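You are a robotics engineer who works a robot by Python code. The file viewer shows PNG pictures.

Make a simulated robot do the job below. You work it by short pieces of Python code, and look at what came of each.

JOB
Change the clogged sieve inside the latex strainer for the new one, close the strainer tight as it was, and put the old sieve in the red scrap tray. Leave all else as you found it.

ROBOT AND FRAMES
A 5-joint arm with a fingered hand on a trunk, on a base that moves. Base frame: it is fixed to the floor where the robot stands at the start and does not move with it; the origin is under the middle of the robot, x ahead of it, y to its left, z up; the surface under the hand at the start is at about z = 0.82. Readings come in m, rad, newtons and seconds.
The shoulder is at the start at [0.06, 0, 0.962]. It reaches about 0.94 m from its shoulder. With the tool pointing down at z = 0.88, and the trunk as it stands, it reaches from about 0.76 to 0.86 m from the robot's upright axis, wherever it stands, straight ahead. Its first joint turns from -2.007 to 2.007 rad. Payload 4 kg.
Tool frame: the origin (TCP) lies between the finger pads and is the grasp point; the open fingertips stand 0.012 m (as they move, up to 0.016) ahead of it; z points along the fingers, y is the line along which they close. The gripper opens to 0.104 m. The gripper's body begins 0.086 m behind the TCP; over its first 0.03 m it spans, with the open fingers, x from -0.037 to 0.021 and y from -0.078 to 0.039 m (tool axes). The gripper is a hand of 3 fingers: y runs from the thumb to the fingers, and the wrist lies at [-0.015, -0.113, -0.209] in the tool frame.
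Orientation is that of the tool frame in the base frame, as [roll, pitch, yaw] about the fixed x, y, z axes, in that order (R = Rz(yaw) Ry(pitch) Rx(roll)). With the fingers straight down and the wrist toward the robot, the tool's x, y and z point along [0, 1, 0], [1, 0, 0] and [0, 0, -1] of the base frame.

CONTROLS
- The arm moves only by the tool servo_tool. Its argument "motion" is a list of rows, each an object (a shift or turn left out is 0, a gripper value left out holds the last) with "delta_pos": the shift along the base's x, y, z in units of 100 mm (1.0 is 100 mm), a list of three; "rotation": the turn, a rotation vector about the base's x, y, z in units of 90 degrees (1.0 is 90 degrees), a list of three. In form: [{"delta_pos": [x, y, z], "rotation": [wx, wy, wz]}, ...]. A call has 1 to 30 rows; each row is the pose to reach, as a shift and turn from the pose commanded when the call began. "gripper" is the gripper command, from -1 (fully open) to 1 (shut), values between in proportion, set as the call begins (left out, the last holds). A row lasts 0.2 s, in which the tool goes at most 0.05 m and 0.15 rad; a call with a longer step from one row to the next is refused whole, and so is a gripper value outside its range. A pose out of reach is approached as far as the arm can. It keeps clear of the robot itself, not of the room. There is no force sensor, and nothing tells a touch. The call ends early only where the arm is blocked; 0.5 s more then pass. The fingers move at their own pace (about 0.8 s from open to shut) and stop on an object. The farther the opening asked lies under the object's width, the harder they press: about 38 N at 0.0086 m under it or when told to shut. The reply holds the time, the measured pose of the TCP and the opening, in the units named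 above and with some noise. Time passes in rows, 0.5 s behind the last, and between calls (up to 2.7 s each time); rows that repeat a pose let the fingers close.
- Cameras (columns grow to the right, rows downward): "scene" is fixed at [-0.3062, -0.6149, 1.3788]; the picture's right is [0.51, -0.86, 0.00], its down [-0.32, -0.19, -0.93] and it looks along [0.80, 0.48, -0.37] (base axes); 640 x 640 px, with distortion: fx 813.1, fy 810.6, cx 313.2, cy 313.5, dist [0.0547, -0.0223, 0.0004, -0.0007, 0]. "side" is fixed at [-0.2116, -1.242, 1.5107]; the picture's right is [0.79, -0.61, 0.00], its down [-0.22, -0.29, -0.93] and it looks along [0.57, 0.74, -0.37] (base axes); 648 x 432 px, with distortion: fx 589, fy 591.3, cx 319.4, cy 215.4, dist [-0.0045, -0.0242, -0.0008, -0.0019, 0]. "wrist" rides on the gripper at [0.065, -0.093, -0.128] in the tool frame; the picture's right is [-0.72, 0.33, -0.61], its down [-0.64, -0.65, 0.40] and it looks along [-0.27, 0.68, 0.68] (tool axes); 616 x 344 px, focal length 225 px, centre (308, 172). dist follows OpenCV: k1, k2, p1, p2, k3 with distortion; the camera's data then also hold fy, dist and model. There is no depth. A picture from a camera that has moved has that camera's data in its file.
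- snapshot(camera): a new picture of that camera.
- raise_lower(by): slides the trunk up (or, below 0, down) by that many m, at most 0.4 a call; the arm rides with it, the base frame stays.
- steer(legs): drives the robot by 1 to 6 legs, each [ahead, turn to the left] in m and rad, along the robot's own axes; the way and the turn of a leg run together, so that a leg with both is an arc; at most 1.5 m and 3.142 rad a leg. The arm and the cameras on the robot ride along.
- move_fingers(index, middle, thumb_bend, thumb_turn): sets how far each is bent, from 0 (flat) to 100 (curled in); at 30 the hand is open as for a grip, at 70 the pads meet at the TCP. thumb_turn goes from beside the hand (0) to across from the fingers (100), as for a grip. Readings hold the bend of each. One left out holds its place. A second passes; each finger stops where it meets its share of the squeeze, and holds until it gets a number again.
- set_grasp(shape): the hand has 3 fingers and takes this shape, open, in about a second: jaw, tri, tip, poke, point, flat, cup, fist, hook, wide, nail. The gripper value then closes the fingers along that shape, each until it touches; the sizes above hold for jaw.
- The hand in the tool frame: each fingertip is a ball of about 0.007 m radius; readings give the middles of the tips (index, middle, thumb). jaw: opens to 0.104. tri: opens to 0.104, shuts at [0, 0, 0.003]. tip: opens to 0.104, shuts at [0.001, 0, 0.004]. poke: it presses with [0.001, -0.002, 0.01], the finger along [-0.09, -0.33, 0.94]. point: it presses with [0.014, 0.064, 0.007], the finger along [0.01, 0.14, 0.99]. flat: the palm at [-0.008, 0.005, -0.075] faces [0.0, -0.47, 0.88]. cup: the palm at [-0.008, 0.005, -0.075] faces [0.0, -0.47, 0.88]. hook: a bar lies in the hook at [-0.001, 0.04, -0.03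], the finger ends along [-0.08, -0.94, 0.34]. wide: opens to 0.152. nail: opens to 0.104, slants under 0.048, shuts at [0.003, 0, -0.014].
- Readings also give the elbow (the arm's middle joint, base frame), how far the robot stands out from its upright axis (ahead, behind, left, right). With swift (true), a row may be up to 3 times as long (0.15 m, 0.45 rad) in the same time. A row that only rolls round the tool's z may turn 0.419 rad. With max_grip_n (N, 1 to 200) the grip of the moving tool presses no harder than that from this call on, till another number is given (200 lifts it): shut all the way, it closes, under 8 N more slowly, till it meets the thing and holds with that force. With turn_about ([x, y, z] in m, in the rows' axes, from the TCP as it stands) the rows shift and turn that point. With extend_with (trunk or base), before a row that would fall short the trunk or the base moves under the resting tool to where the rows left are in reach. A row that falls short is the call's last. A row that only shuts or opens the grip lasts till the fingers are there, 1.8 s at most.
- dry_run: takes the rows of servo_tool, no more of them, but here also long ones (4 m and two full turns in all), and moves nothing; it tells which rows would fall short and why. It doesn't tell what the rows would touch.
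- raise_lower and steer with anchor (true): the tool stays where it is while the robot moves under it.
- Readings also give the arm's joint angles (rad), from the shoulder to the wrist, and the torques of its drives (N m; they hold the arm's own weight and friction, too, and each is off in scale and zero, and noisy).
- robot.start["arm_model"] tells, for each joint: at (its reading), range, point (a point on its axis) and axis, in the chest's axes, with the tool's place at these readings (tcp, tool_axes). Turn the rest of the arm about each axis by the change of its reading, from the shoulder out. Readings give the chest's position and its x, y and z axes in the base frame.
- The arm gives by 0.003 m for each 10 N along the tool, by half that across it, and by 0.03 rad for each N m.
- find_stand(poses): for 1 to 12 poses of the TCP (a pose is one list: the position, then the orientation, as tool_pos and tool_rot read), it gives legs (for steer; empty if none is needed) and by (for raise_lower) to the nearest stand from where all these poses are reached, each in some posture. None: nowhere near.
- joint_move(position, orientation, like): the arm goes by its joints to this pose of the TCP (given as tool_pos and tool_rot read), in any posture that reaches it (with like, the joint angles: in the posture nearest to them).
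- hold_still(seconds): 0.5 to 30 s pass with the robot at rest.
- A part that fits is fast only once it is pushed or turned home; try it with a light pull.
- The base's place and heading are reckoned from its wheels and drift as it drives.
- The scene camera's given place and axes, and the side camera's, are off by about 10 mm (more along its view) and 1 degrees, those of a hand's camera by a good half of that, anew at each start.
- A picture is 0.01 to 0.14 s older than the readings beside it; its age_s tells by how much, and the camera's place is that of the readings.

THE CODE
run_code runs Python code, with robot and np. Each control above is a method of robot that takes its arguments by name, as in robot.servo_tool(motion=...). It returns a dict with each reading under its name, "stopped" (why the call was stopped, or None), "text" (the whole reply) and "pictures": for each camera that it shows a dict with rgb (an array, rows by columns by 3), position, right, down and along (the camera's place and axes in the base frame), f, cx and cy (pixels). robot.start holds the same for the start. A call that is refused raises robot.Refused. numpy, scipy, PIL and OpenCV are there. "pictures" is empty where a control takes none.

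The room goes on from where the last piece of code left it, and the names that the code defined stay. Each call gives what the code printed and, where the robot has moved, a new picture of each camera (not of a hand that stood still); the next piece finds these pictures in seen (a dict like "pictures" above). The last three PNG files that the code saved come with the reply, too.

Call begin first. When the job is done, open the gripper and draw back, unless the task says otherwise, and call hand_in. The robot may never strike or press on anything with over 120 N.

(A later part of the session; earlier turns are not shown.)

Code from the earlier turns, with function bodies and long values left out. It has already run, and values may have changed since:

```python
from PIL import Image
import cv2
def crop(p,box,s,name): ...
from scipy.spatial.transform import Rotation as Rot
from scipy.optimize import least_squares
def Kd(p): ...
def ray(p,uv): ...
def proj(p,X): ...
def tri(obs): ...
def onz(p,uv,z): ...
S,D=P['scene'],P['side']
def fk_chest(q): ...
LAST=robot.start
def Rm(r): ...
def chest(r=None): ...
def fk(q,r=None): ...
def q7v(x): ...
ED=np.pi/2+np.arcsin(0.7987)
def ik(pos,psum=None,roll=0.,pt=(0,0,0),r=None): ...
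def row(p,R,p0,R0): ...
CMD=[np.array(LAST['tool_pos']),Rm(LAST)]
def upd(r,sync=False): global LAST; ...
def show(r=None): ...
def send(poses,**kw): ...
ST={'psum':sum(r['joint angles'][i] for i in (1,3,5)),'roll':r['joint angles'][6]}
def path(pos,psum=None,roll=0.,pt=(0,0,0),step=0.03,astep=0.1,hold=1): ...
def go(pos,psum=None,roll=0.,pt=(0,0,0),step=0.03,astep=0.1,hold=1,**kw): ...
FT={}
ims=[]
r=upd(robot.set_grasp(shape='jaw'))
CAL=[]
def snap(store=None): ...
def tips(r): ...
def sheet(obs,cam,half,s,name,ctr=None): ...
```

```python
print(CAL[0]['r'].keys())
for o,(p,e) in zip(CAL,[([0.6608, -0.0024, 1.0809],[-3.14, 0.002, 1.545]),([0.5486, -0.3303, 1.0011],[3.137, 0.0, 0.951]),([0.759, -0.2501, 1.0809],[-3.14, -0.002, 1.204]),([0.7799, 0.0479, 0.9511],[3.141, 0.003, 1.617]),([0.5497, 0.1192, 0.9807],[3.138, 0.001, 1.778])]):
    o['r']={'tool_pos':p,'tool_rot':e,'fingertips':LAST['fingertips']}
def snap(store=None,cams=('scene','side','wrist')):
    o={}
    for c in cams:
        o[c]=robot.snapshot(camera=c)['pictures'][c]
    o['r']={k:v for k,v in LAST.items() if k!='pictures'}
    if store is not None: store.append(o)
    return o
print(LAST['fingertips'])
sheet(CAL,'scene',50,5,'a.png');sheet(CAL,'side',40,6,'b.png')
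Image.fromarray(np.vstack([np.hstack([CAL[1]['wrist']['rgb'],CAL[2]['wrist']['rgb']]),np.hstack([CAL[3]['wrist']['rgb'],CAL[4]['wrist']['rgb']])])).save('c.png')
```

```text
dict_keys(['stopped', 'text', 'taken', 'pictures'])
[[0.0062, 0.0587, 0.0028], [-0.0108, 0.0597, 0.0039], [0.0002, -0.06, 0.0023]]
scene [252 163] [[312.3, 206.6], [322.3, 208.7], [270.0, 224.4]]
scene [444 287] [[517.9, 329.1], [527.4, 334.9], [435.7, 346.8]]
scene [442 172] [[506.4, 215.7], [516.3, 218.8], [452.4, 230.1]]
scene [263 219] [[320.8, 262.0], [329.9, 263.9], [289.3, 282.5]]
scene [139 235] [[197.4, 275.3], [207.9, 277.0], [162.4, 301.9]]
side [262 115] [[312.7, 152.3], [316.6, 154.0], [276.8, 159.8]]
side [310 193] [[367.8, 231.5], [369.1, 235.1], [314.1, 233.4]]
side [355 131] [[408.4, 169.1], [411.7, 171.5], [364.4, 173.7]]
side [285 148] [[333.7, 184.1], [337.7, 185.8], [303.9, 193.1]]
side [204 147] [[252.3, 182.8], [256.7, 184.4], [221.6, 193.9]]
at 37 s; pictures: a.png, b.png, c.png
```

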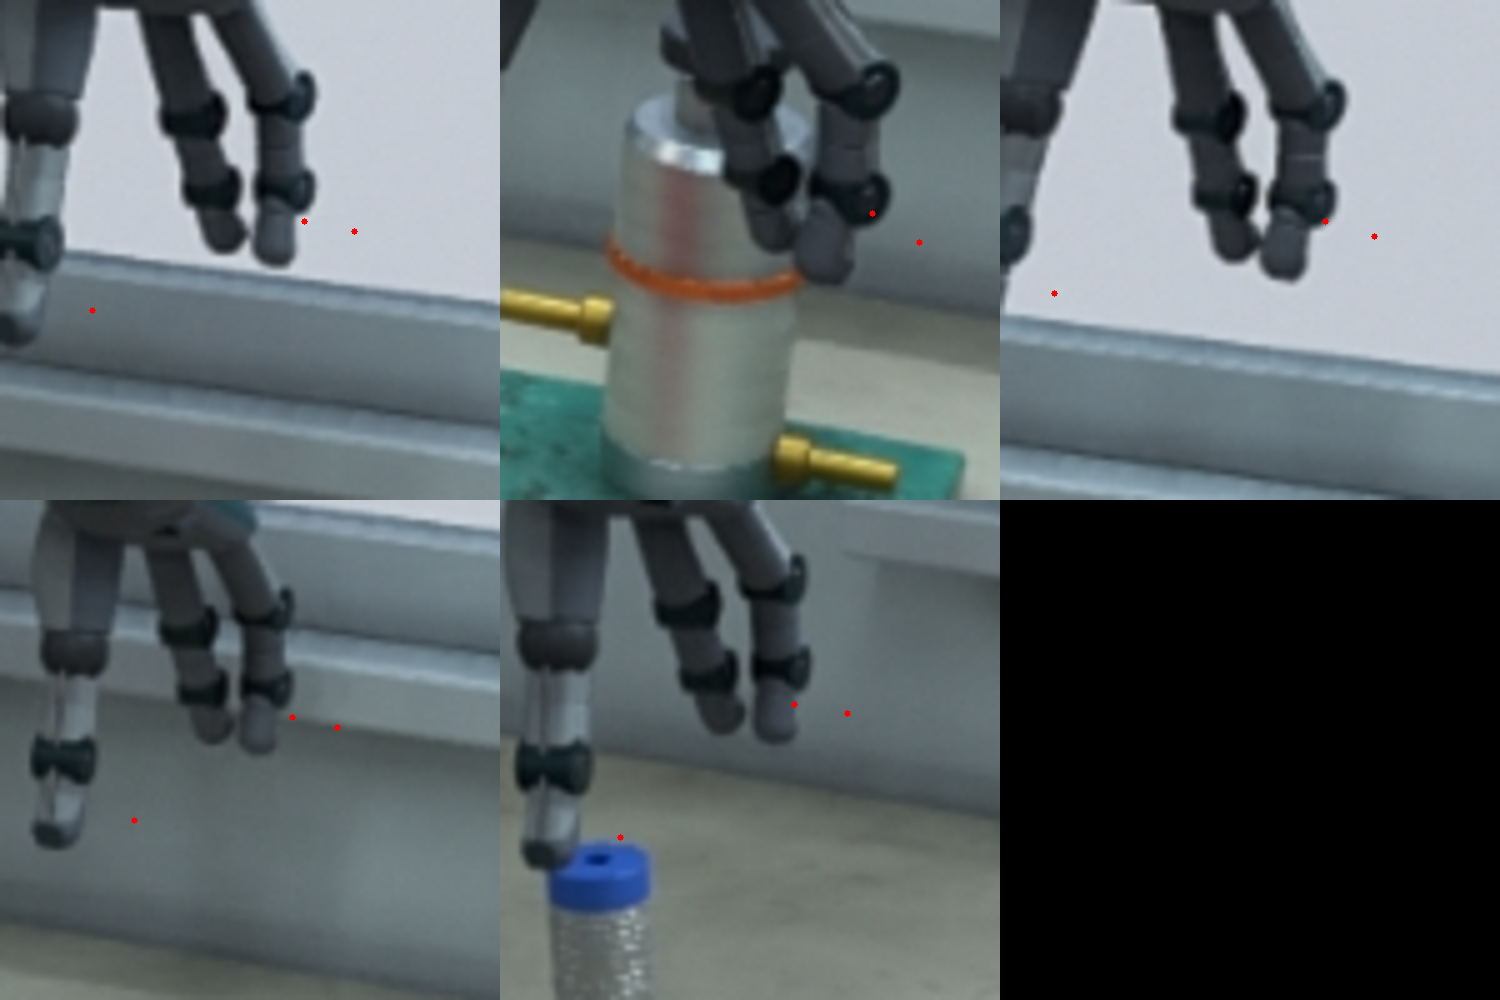

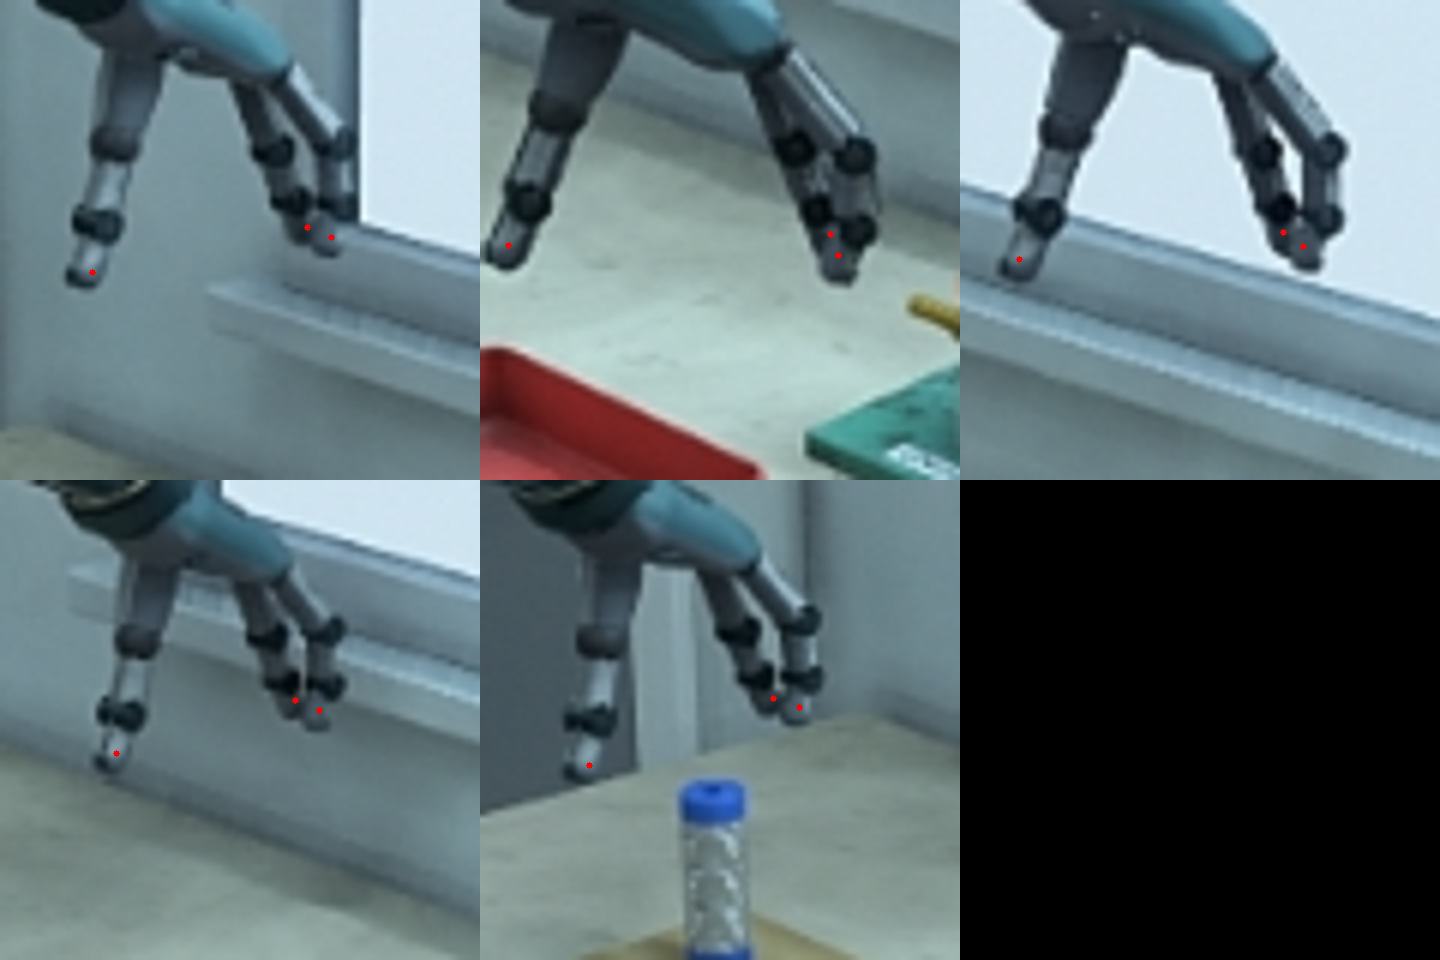

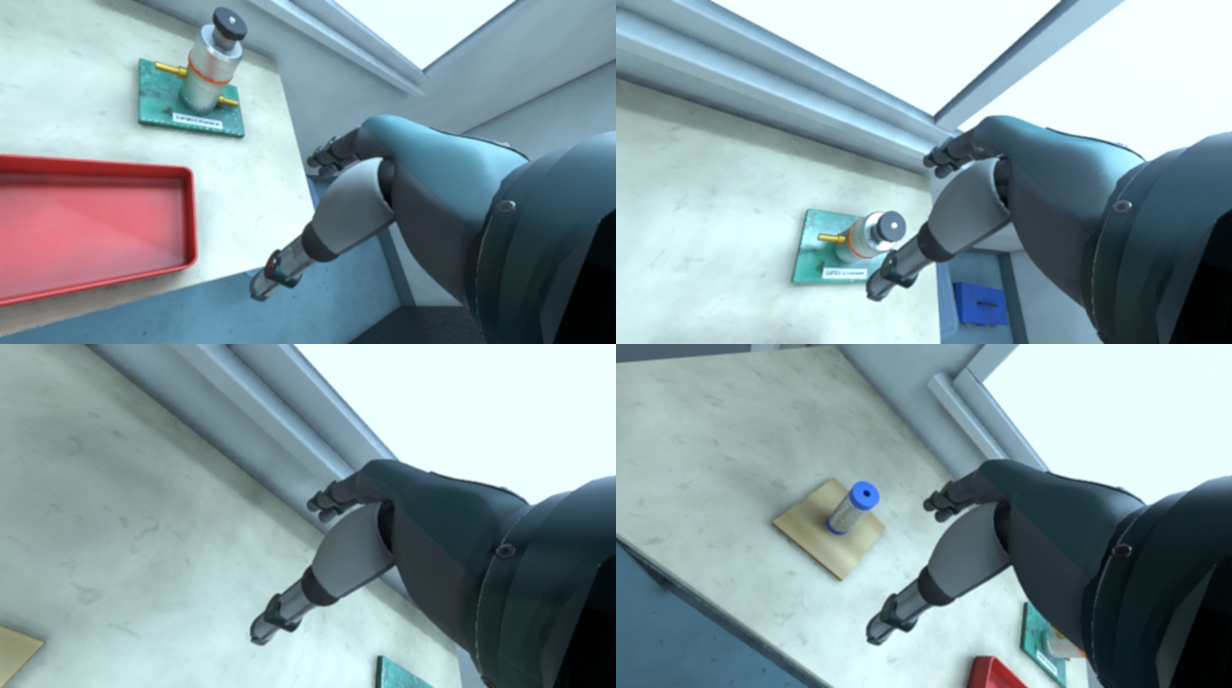

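```python
def cp(o,s,X,Y): return (o[0]+X/s-.5,o[1]+Y/s-.5)
tipobs=[]
for i,o,pts in [(0,(252,163),{0:(224,232),1:(274,246),2:(20,323)}),(1,(444,287),{0:(272,227),1:(325,256)}),(2,(442,172),{0:(233,240),1:(284,257)}),(3,(263,219),{0:(211,224),1:(258,235),2:(57,326)}),(4,(139,235),{0:(220,213),1:(275,222),2:(48,345)})]:
    for k,v in pts.items(): tipobs.append(('scene',tips(CAL[i]['r'])[k],cp(o,5,*v)))
for i,o,pts in [(0,(262,115),{1:(325,240),2:(85,272)}),(1,(310,193),{1:(359,265),2:(26,249)}),(2,(355,131),{1:(345,254),2:(56,263)}),(3,(285,148),{1:(315,235),2:(111,276)}),(4,(204,147),{1:(315,229),2:(101,286)})]:
    for k,v in pts.items(): tipobs.append(('side',tips(CAL[i]['r'])[k],cp(o,6,*v)))
so=lambda X,Y:cp((410,270),6,X,Y); do=lambda X,Y:cp((350,195),9,X,Y)
W=[c['wrist'] for c in CAL]
LM={'nut':[('scene',S,so(481,132)),('side',D,do(479,168)),('wrist',W[0],(404.5,263)),('wrist',W[1],(232.5,19.5)),('wrist',W[2],(276.5,225.5))],
'sieve':[('scene',S,cp((100,280),6,351,161)),('side',D,(242.5,198.5)),('wrist',W[0],(9,190.5)),('wrist',W[4],(250.5,148.5))],
'pFL':[('scene',S,so(88,715)),('side',D,do(130,635)),('wrist',W[0],(316,283.5)),('wrist',W[1],(138,121.5)),('wrist',W[2],(177,279.5)),('wrist',W[4],(406,302.5))],
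'pBL':[('scene',S,so(203,547)),('wrist',W[0],(325,236)),('wrist',W[1],(139,59)),('wrist',W[2],(191,209.5)),('wrist',W[3],(381,311.5)),('wrist',W[4],(409,257.5))],
'pFR':[('scene',S,so(688,832)),('side',D,do(533,815)),('wrist',W[1],(243.5,134.5)),('wrist',W[0],(366.5,305.5))],
'pBR':[('scene',S,so(762,650)),('side',D,do(773,688))],
'tFR':[('scene',S,(602,521)),('side',D,(392,347))],
'tBL':[('scene',S,(133,282)),('side',D,(268,186))]}
def fixcam(p,x):
    A=np.array([p['right'],p['down'],p['along']]).T
    q=dict(p);q['position']=np.array(p['position'])+A@x[:3]
    B=A@Rot.from_rotvec(x[3:6]).as_matrix()
    q['right'],q['down'],q['along']=B.T
    return q
CI={'scene':0,'side':6,'wrist':12}
def bundle(LM,tipobs,extra=None):
    names=list(LM)
    X0=np.concatenate([tri([(p,uv) for c,p,uv in LM[n]])[0] for n in names])
    def f(x):
        res=[]
        for c,X,uv in tipobs:
            res+=list((proj(fixcam({'scene':S,'side':D}[c],x[CI[c]:CI[c]+6]),X)[0]-uv)/0.7)
        for j,n in enumerate(names):
            for c,p,uv in LM[n]:
                res+=list((proj(fixcam(p,x[CI[c]:CI[c]+6]),x[18+3*j:21+3*j])[0]-uv)/(0.9 if c=='wrist' else 0.6))
        res+=list(x[:18]/np.array([.01,.01,.02,.02,.02,.02]*2+[.005,.005,.008,.01,.01,.01]))
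        if extra: res+=list(extra(x))
        return np.array(res)
    s=least_squares(f,np.concatenate([np.zeros(18),X0]),loss='soft_l1')
    return s.x[:18],{n:s.x[18+3*j:21+3*j] for j,n in enumerate(names)},s.fun
CX,PT,res=bundle(LM,tipobs)
print(CX.reshape(3,6));print(PT);print(res.round(1))
def cam(p,c): return fixcam(p,CX[CI[c]:CI[c]+6])
Sc,Dc=cam(S,'scene'),cam(D,'side')
zt=PT['tFR'][2]
print('table FL',onz(Dc,(154,217),zt), onz(Sc,(0,376),zt))
```

```text
[[-0.0035 -0.008  -0.0143 -0.0047  0.022  -0.0019]
 [-0.001   0.0011  0.0127  0.0025  0.002  -0.0073]
 [ 0.0053  0.0015 -0.0138 -0.0095  0.0029  0.0071]]
{'nut': array([ 0.778 , -0.2899,  0.9825]), 'sieve': array([0.6034, 0.1879, 0.9198]), 'pFL': array([ 0.719 , -0.2223,  0.8309]), 'pBL': array([ 0.8235, -0.2112,  0.8318]), 'pFR': array([ 0.7354, -0.3688,  0.8319]), 'pBR': array([ 0.8394, -0.3577,  0.8332]), 'tFR': array([ 0.5338, -0.5189,  0.8206]), 'tBL': array([0.8961, 0.5078, 0.8118])}
[ 1.   0.4  0.8 -0.5 -0.4  0.1  1.2 -0.1 -0.8 -0.1 -0.3 -0.1 -1.2 -0.6  0.4  0.  -0.2 -0.4 -0.   0.4  0.3 -0.4 -0.5 -0.5  0.1  0.2  0.8  0.1  0.6
  0.4 -0.9 -0.1 -0.9  0.7 -0.1  0.   0.7  0.5  0.3  0.2  0.1  0.5 -0.5  0.1 -0.3 -0.1  0.1 -0.4 -0.4 -0.2 -0.7 -0.6 -0.4  0.7  1.3  0.   0.1  0.2
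 -0.7 -0.9  0.  -0.9 -0.   1.7  0.4  0.3  0.1  0.4 -0.  -0.8  0.2 -2.2 -1.1  1.4  0.5  0.2 -0.4  1.3  0.3 -0.9 -0.4  0.   0.4 -0.3  0.3  0.2  1.6
  0.  -0.2 -0.3  1.2 -0.3  0.2  0.6 -2.   0.3 -0.  -0.  -0.   0.1 -0.   0.5  0.2 -1.   0.   0.2  0.  -0.4 -0.4 -0.8 -0.7 -0.2  1.1 -0.1 -0.1  0.1
  0.6  0.1  0.1 -0.4  1.1  0.3 -1.7 -1.   0.3  0.7]
table FL [0.4295 0.439  0.8206] [0.4394 0.3721 0.8206]
at 37 s; pictures: none, as the robot has not moved
```

```python
go((0.55,0.12,1.12));go((0.5,-0.15,1.12));go((0.36,-0.36,1.12));r=go((0.1,-0.5,1.12));show();print(r['stands out'])
```

```text
t 45.8 stop None pos [0.1012, -0.5021, 1.1204] rot [-3.14, 0.004, 0.052] open 0.1033 bend [30.0, 30.0, 29.0, 97.0] 
   q [1.52, 0.108, 0.0, 2.046, 0.0, 0.344, -0.005] tau [1.92, -10.96, 0.66, -7.01, 0.0, -0.58, 0.15] chest [-0.0006, 0.0011, 1.1616] 
   err [ 0.0012 -0.0021  0.0004] [0.0012 0.004  0.0012]
[0.286, 0.286, 0.326, 0.579]
at 46 s; pictures: scene, wrist, side
```

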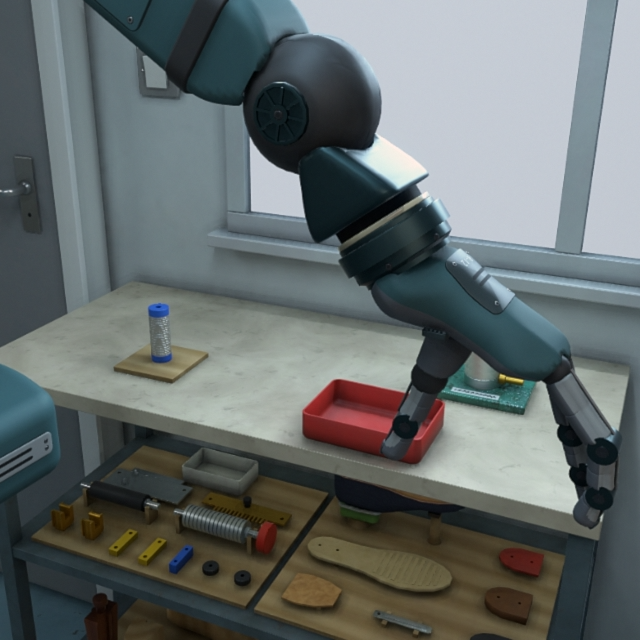

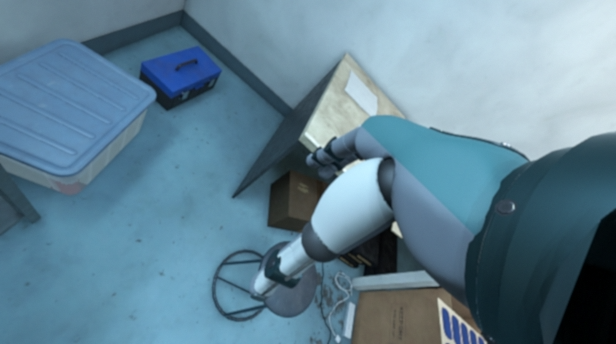

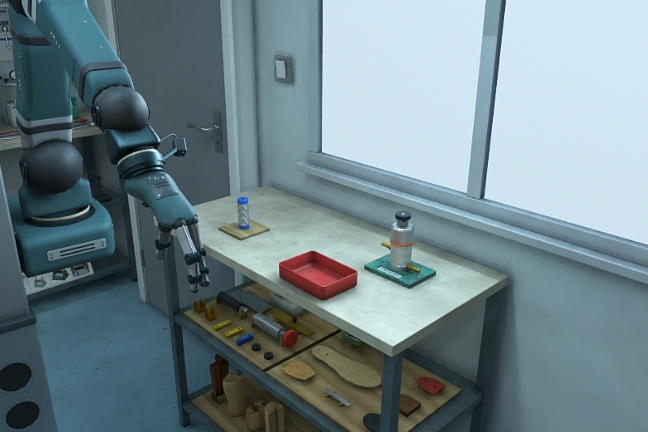

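```python
import time
go((0.36,-0.36,1.14));go((0.52,-0.12,1.14))
r=upd(robot.steer(legs=[[0,0.105],[0.12,0]]),True);print(r['text'])
```

```text
time: 53.1
tool_pos: [0.6505, -0.0542, 1.1398]
tool_rot: [3.14, 0.001, 1.386]
opening: 0.1033
shape: jaw
bend: [30.0, 30.0, 29.0, 97.0]
fingertips: [[0.0062, 0.0587, 0.0028], [-0.0108, 0.0597, 0.0039], [0.0002, -0.06, 0.0023]]
joint angles: [0.291, 0.0, 0.0, 2.114, 0.0, 0.38, 0.0]
joint torques: [1.73, -9.25, 0.54, -7.63, 0.02, -0.44, 0.13]
elbow: [0.2157, 0.0133, 1.4992]
trunk travel left (down, up): [-0.674, 0.316]
robot x, y, heading: [0.1242, 0.0092, 0.099]
stands out: [0.592, 0.286, 0.326, 0.326]
chest position: [0.1213, 0.0137, 1.1619]
chest axes: [[0.9945, 0.105, -0.0007], [-0.105, 0.9945, 0.0], [0.0007, 0.0001, 1.0]]
at 53 s; pictures: scene, wrist, side
```

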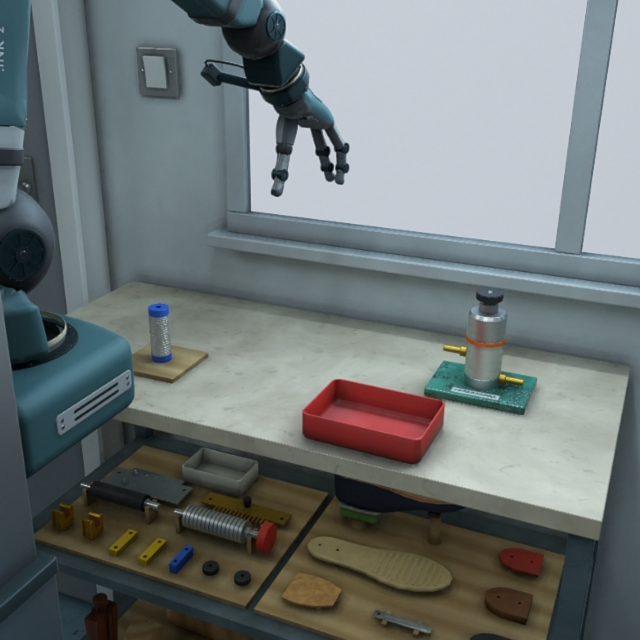

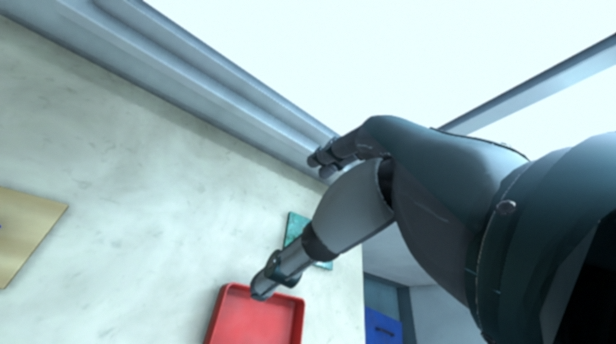

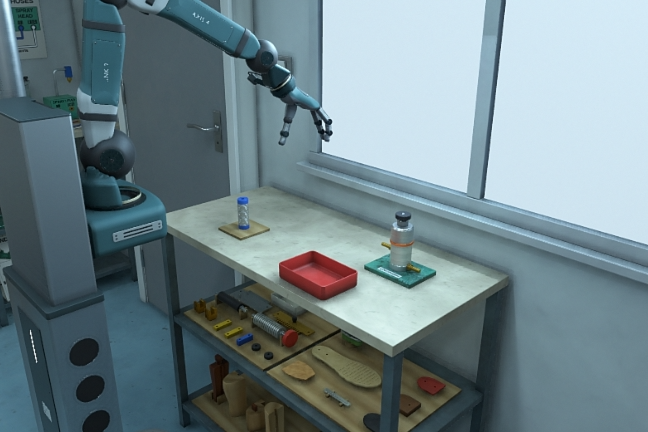

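```python
CH=(np.array(LAST['chest position']),Rot.from_euler('z',np.arctan2(LAST['chest axes'][0][1],LAST['chest axes'][0][0])).as_matrix())
def chest(r=None): return CH
print(fk(LAST['joint angles'])[0],LAST['tool_pos'])
V=[]
go((0.72,-0.26,1.1))
for pos,ps,ro in [((0.778,-0.29,1.04),ED,0),((0.72,-0.33,1.02),ED,0),((0.77,-0.36,1.02),ED,0),((0.778,-0.29,1.04),ED-0.1,0.6),((0.778,-0.29,1.04),ED-0.1,-0.6),((0.778,-0.29,1.01),ED,0)]:
    go(pos,ps,ro,hold=3);show();snap(V)
def wsheet(obs,X,half,s,name,c='wrist',marks=None,ncol=3):
    ims=[]
    for o in obs:
        pc=cam(o[c],c);uv=proj(pc,X)[0];k=np.round(uv).astype(int)
        a=np.array(Image.fromarray(o[c]['rgb']).crop((k[0]-half,k[1]-half,k[0]+half,k[1]+half)).resize((2*half*s,2*half*s),Image.BICUBIC))
        if marks is not None:
            M=marks(o) if callable(marks) else marks
            for u in proj(pc,M): cv2.circle(a,tuple(np.round((u-k+half+.5)*s).astype(int).tolist()),2 if len(M)<12 else 1,(255,0,0),-1)
        ims.append(a);print(c,'origin',(k-half).tolist())
    ncol=min(ncol,len(ims))
    while len(ims)%ncol: ims.append(ims[0]*0)
    Image.fromarray(np.vstack([np.hstack(ims[i:i+ncol]) for i in range(0,len(ims),ncol)])).save(name)
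wsheet(V,PT['nut']-[0,0,0.01],50,5,'a.png')
wsheet(V,PT['nut']+[0,0,0.03],60,4,'b.png','scene',lambda o:tips(o['r']))
wsheet(V,PT['nut']+[0,0,0.03],40,6,'c.png','side',lambda o:tips(o['r']))
```

```text
[ 0.6498 -0.0528  1.141 ] [0.6505, -0.0542, 1.1398]
t 56.7 stop None pos [0.7768, -0.2897, 1.04] rot [-3.141, 0.001, 1.069] open 0.1033 bend [30.0, 30.0, 29.0, 97.0] 
   q [0.606, 0.66, 0.0, 1.473, 0.0, 0.363, 0.0] tau [1.5, -18.33, 0.36, -6.5, 0.05, -0.58, 0.27] chest [0.1215, 0.0134, 1.1625] 
   err [-0.0012  0.0003  0.    ] [-0.0008  0.0009 -0.0005]
t 57.9 stop None pos [0.7183, -0.3292, 1.0204] rot [3.138, -0.001, 0.971] open 0.1033 bend [30.0, 30.0, 29.0, 97.0] 
   q [0.703, 0.607, 0.0, 1.627, 0.0, 0.258, 0.002] tau [2.11, -16.87, 0.49, -7.26, 0.05, -0.47, 0.11] chest [0.121, 0.0135, 1.1625] 
   err [-0.0017  0.0008  0.0004] [-0.0014 -0.0036 -0.0005]
t 59.0 stop None pos [0.7693, -0.3606, 1.0203] rot [3.14, -0.003, 0.973] open 0.1033 bend [30.0, 30.0, 29.0, 97.0] 
   q [0.7, 0.77, 0.0, 1.342, 0.0, 0.382, 0.003] tau [1.42, -19.5, 0.87, -6.9, -0.02, -0.58, 0.17] chest [0.1212, 0.0136, 1.1625] 
   err [-0.0007 -0.0006  0.0003] [ 0.0014 -0.0031 -0.0034]
t 61.1 stop None pos [0.7779, -0.2896, 1.0393] rot [3.13, -0.392, 0.583] open 0.1033 bend [30.0, 30.0, 29.0, 97.0] 
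   q [0.632, 0.611, 0.0, 1.628, 0.0, 0.154, 0.597] tau [0.99, -17.25, 0.48, -7.41, 0.14, -0.58, 0.11] chest [0.1211, 0.0137, 1.1625] 
   err [-0.0001  0.0004 -0.0007] [-0.0055 -0.0021  0.0026]
t 64.2 stop None pos [0.7778, -0.2894, 1.0398] rot [3.135, 0.393, 1.572] open 0.1033 bend [30.0, 30.0, 29.0, 97.0] 
   q [0.572, 0.627, 0.0, 1.562, 0.0, 0.208, -0.6] tau [1.27, -17.64, 0.42, -7.8, 0.1, -0.58, 0.23] chest [0.1212, 0.0136, 1.1625] 
   err [-0.0002  0.0006 -0.0002] [-0.0001 -0.001   0.0036]
t 66.3 stop None pos [0.7775, -0.2901, 1.0117] rot [3.141, -0.001, 1.071] open 0.1033 bend [30.0, 30.0, 29.0, 97.0] 
   q [0.606, 0.703, 0.0, 1.489, 0.0, 0.304, 0.002] tau [1.43, -17.99, 0.44, -7.63, 0.0, -0.48, 0.11] chest [0.1212, 0.0137, 1.1625] 
   err [-0.0005 -0.0001  0.0017] [ 0.0004 -0.0011  0.0015]
wrist origin [211, 177]
wrist origin [177, 111]
wrist origin [138, 162]
wrist origin [231, 192]
wrist origin [190, 162]
wrist origin [224, 170]
scene origin [432, 212]
scene origin [432, 212]
scene origin [432, 212]
scene origin [432, 212]
scene origin [432, 212]
scene origin [432, 212]
side origin [363, 161]
side origin [363, 161]
side origin [363, 161]
side origin [363, 161]
side origin [363, 161]
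side origin [363, 161]
at 66 s; pictures: scene, wrist, side, a.png, b.png, c.png
```

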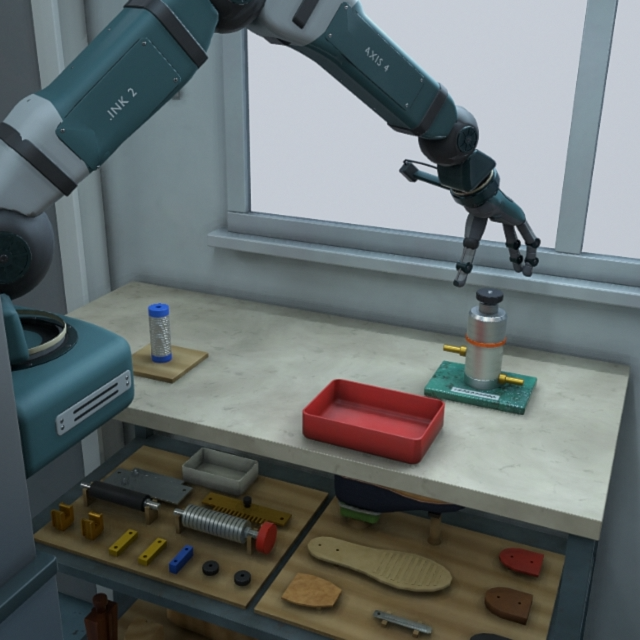

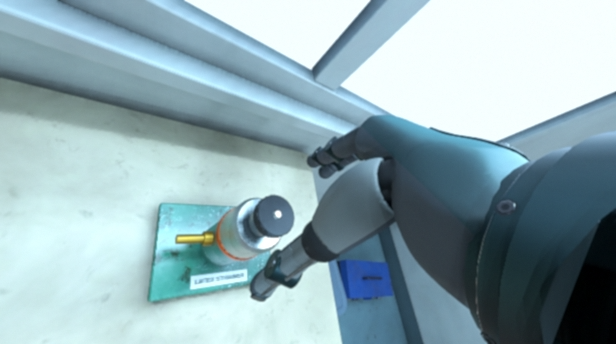

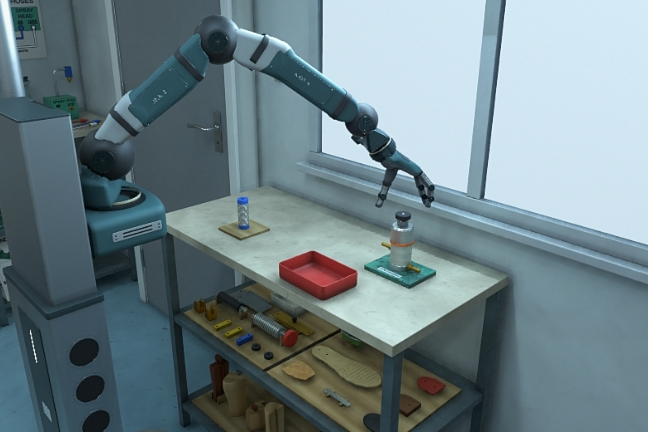

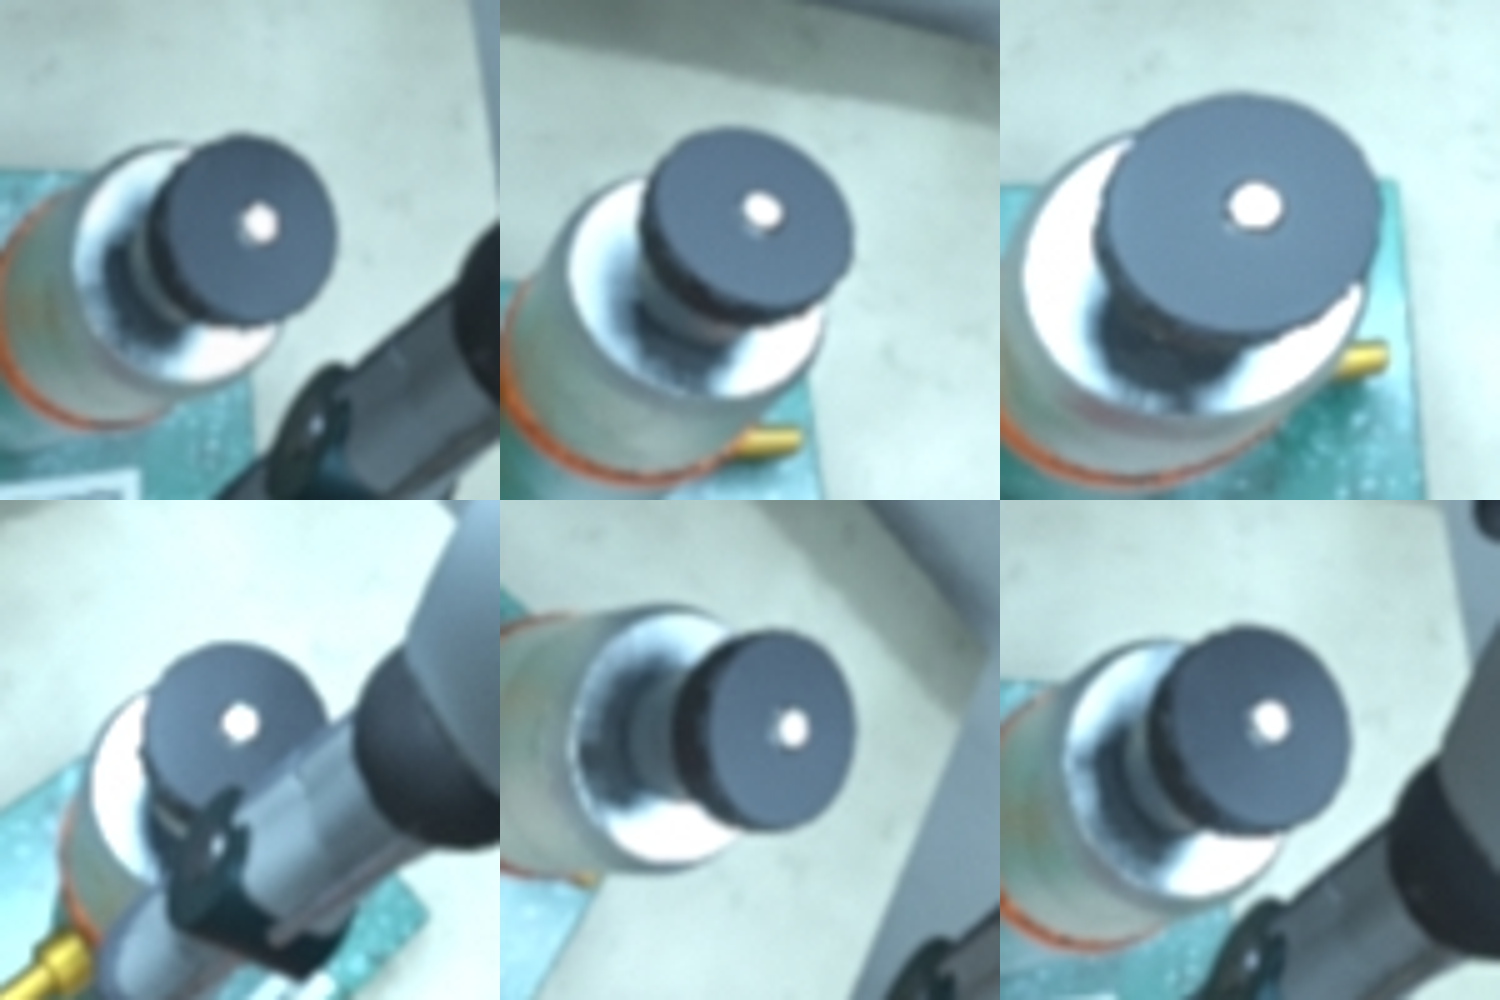

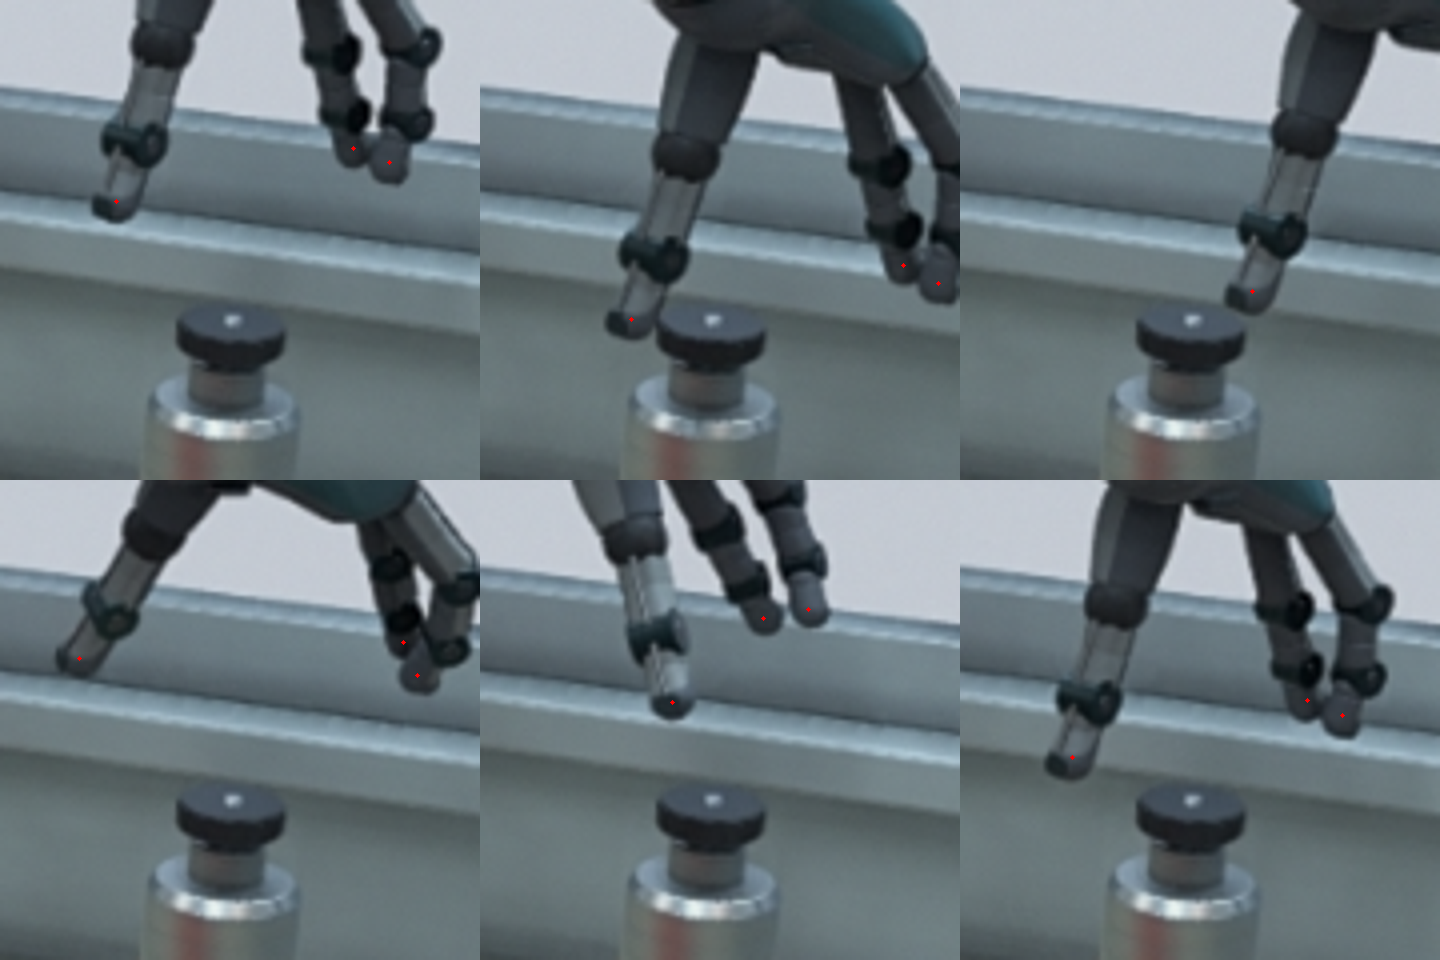

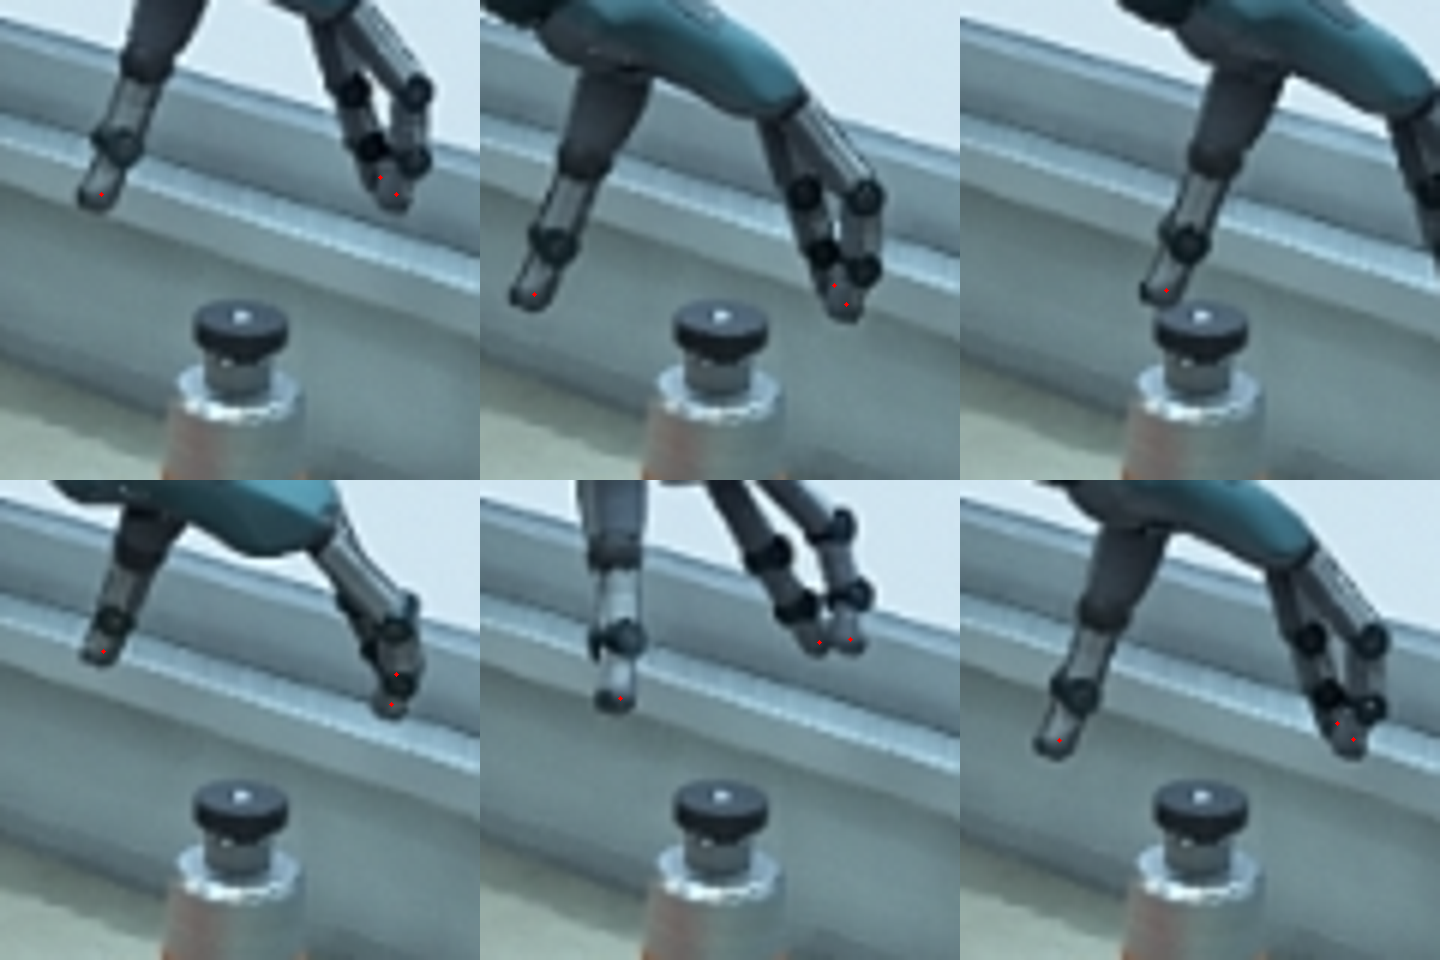

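```python
org=[(211,177),(177,111),(138,162),(231,192),(190,162),(224,170)]
pk=[(260,222),(263,210),(255,205),(240,222),(293,228),(271,220)]
def blob(im,uv,h=6,th=170):
    x,y=int(round(uv[0])),int(round(uv[1]));g=im[y-h:y+h+1,x-h:x+h+1].astype(float).min(2)
    w=np.clip(g-th,0,None);Y,X=np.mgrid[y-h:y+h+1,x-h:x+h+1]
    return np.array([(w*X).sum(),(w*Y).sum()])/w.sum()
rodobs=[('wrist',o['wrist'],blob(o['wrist']['rgb'],cp(g,5,*p),7)) for o,g,p in zip(V,org,pk)]
print([r[2] for r in rodobs])
print(tri([(cam(p,c),uv) for c,p,uv in rodobs]))
LM2=dict(LM);LM2['nut']=[('scene',S,so(481,129)),('side',D,do(479,165))]+LM['nut'][2:]+rodobs
tip2=list(tipobs)
for i,pts in [(0,{0:(350,148),1:(388,165),2:(114,202)}),(3,{1:(420,196),2:(77,179)}),(4,{0:(284,137),1:(329,129),2:(191,220)}),(5,{0:(345,221),1:(381,238),2:(110,280)})]:
    for k,v in pts.items(): tip2.append(('scene',tips(V[i]['r'])[k],cp((432,212),4,*v)))
for i,pts in [(0,{1:(394,195),2:(97,194)}),(3,{1:(390,222),2:(99,169)}),(4,{1:(370,158),2:(135,215)}),(5,{1:(391,261),2:(95,259)})]:
    for k,v in pts.items(): tip2.append(('side',tips(V[i]['r'])[k],cp((363,161),6,*v)))
CX,PT,res=bundle(LM2,tip2)
print(CX.reshape(3,6));print(PT);print(res.round(1))
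Sc,Dc=cam(S,'scene'),cam(D,'side')
print(tri([(cam(p,c),uv) for c,p,uv in rodobs]))
def circ(c,r,n=60,R=np.eye(3)):
    t=np.linspace(0,2*np.pi,n,endpoint=False);return np.array(c)+np.c_[r*np.cos(t),r*np.sin(t),0*t]@R.T
AX=PT['nut'][:2].copy();ZR=PT['nut'][2]
def model(o=None): return np.vstack([circ([*AX,z],r) for z,r in [(ZR-0.003,0.0195),(ZR-0.014,0.0195),(ZR-0.021,0.0135),(ZR-0.035,0.0135),(ZR-0.036,0.027),(ZR-0.074,0.029)]])
wsheet([V[1],V[4]],PT['nut']-[0,0,0.03],50,7,'a.png',marks=model)
wsheet([CAL[0]],PT['nut']-[0,0,0.04],45,10,'b.png','scene',model)
sc=np.mean([c['scene']['rgb'].astype(float) for c in (CAL[0],CAL[3],CAL[4],V[0],V[3],V[4])],0).astype(np.uint8)
crop(sc,(455,280,520,360),12,'c.png')
```

```text
[array([262.7002, 221.2081]), array([229.0383, 152.5632]), array([188.6702, 202.6525]), array([278.6078, 236.0743]), array([248.1774, 207.277 ]), array([277.7684, 213.7108])]
(array([ 0.7817, -0.2879,  0.9816]), [array([ 0.6, -0.2]), array([-0.6, -0.3]), array([0.2, 0.5]), array([0.8, 0.4]), array([-0.5, -0.3]), array([-0.1, -0.8])])
[[-0.0025 -0.0076 -0.0146 -0.0043  0.0212 -0.0024]
 [ 0.002   0.0022  0.0113  0.0031  0.0005 -0.0081]
 [ 0.0063  0.0023 -0.0137 -0.0027 -0.0004  0.0067]]
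{'nut': array([ 0.7822, -0.2885,  0.9817]), 'sieve': array([0.6035, 0.1883, 0.9199]), 'pFL': array([ 0.7214, -0.2215,  0.8298]), 'pBL': array([ 0.826 , -0.2101,  0.8313]), 'pFR': array([ 0.7385, -0.3684,  0.8307]), 'pBR': array([ 0.8412, -0.3574,  0.8326]), 'tFR': array([ 0.5358, -0.5191,  0.8196]), 'tBL': array([0.8954, 0.5077, 0.8122])}
[ 1.   0.5  0.7 -0.4 -0.5  0.1  0.9  0.1 -1.2 -0.  -0.4  0.1 -1.3 -0.3  0.5  0.2 -0.1 -0.2 -0.   0.5  0.3 -0.4 -0.5 -0.5  0.1  0.1  0.6  0.1  0.4
  0.3 -1.6 -0.3 -1.6  0.5 -0.6  0.   0.2  0.5  0.1  0.2 -0.   0.5 -0.6  0.1 -0.4 -0.3  1.1  0.2  0.2 -0.7  0.5 -0.2 -1.2 -0.3  0.5 -0.2 -0.6  0.4
 -0.6  0.4  0.   0.7  0.4 -0.1  0.2 -0.7  0.4 -0.8 -0.1 -0.3  0.3 -0.2 -0.4  0.5  0.5  0.5 -0.4  0.2  0.6  0.7 -0.1 -0.4  0.5  0.2 -0.2 -0.2  0.3
 -0.1 -1.  -1.6 -1.8 -0.1  0.  -2.6  0.9  0.2 -0.2  0.1  0.6  0.4  0.8  0.6 -0.2  0.5 -0.  -0.6 -0.1  0.  -0.8 -1.1  0.2 -0.7 -0.3  2.3  0.3  0.4
  0.3  0.3 -0.2 -0.6  0.1 -2.3 -1.6  0.6  0.6  0.8 -0.7  0.7  0.4 -0.6 -0.2  0.3  0.1 -0.8  0.2 -0.   1.9  0.5 -0.1 -0.3  1.7 -0.3 -0.2  0.5 -1.9
  0.7  0.   0.   0.  -0.  -0.   0.5  0.2 -1.2  0.   0.2  0.  -0.4 -0.2 -0.8 -0.7 -0.2  1.1 -0.1  0.2  0.2  0.6  0.2  0.  -0.4  1.3  0.5 -1.7 -0.3
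 -0.   0.7]
(array([ 0.7823, -0.2883,  0.9817]), [array([ 0.6, -0. ]), array([-0.4, -0.2]), array([0.2, 0.1]), array([0.4, 0.5]), array([-0.3,  0.2]), array([-0.2, -0.8])])
wrist origin [168, 116]
wrist origin [177, 159]
scene origin [442, 271]
at 66 s; pictures: a.png, b.png, c.png
```

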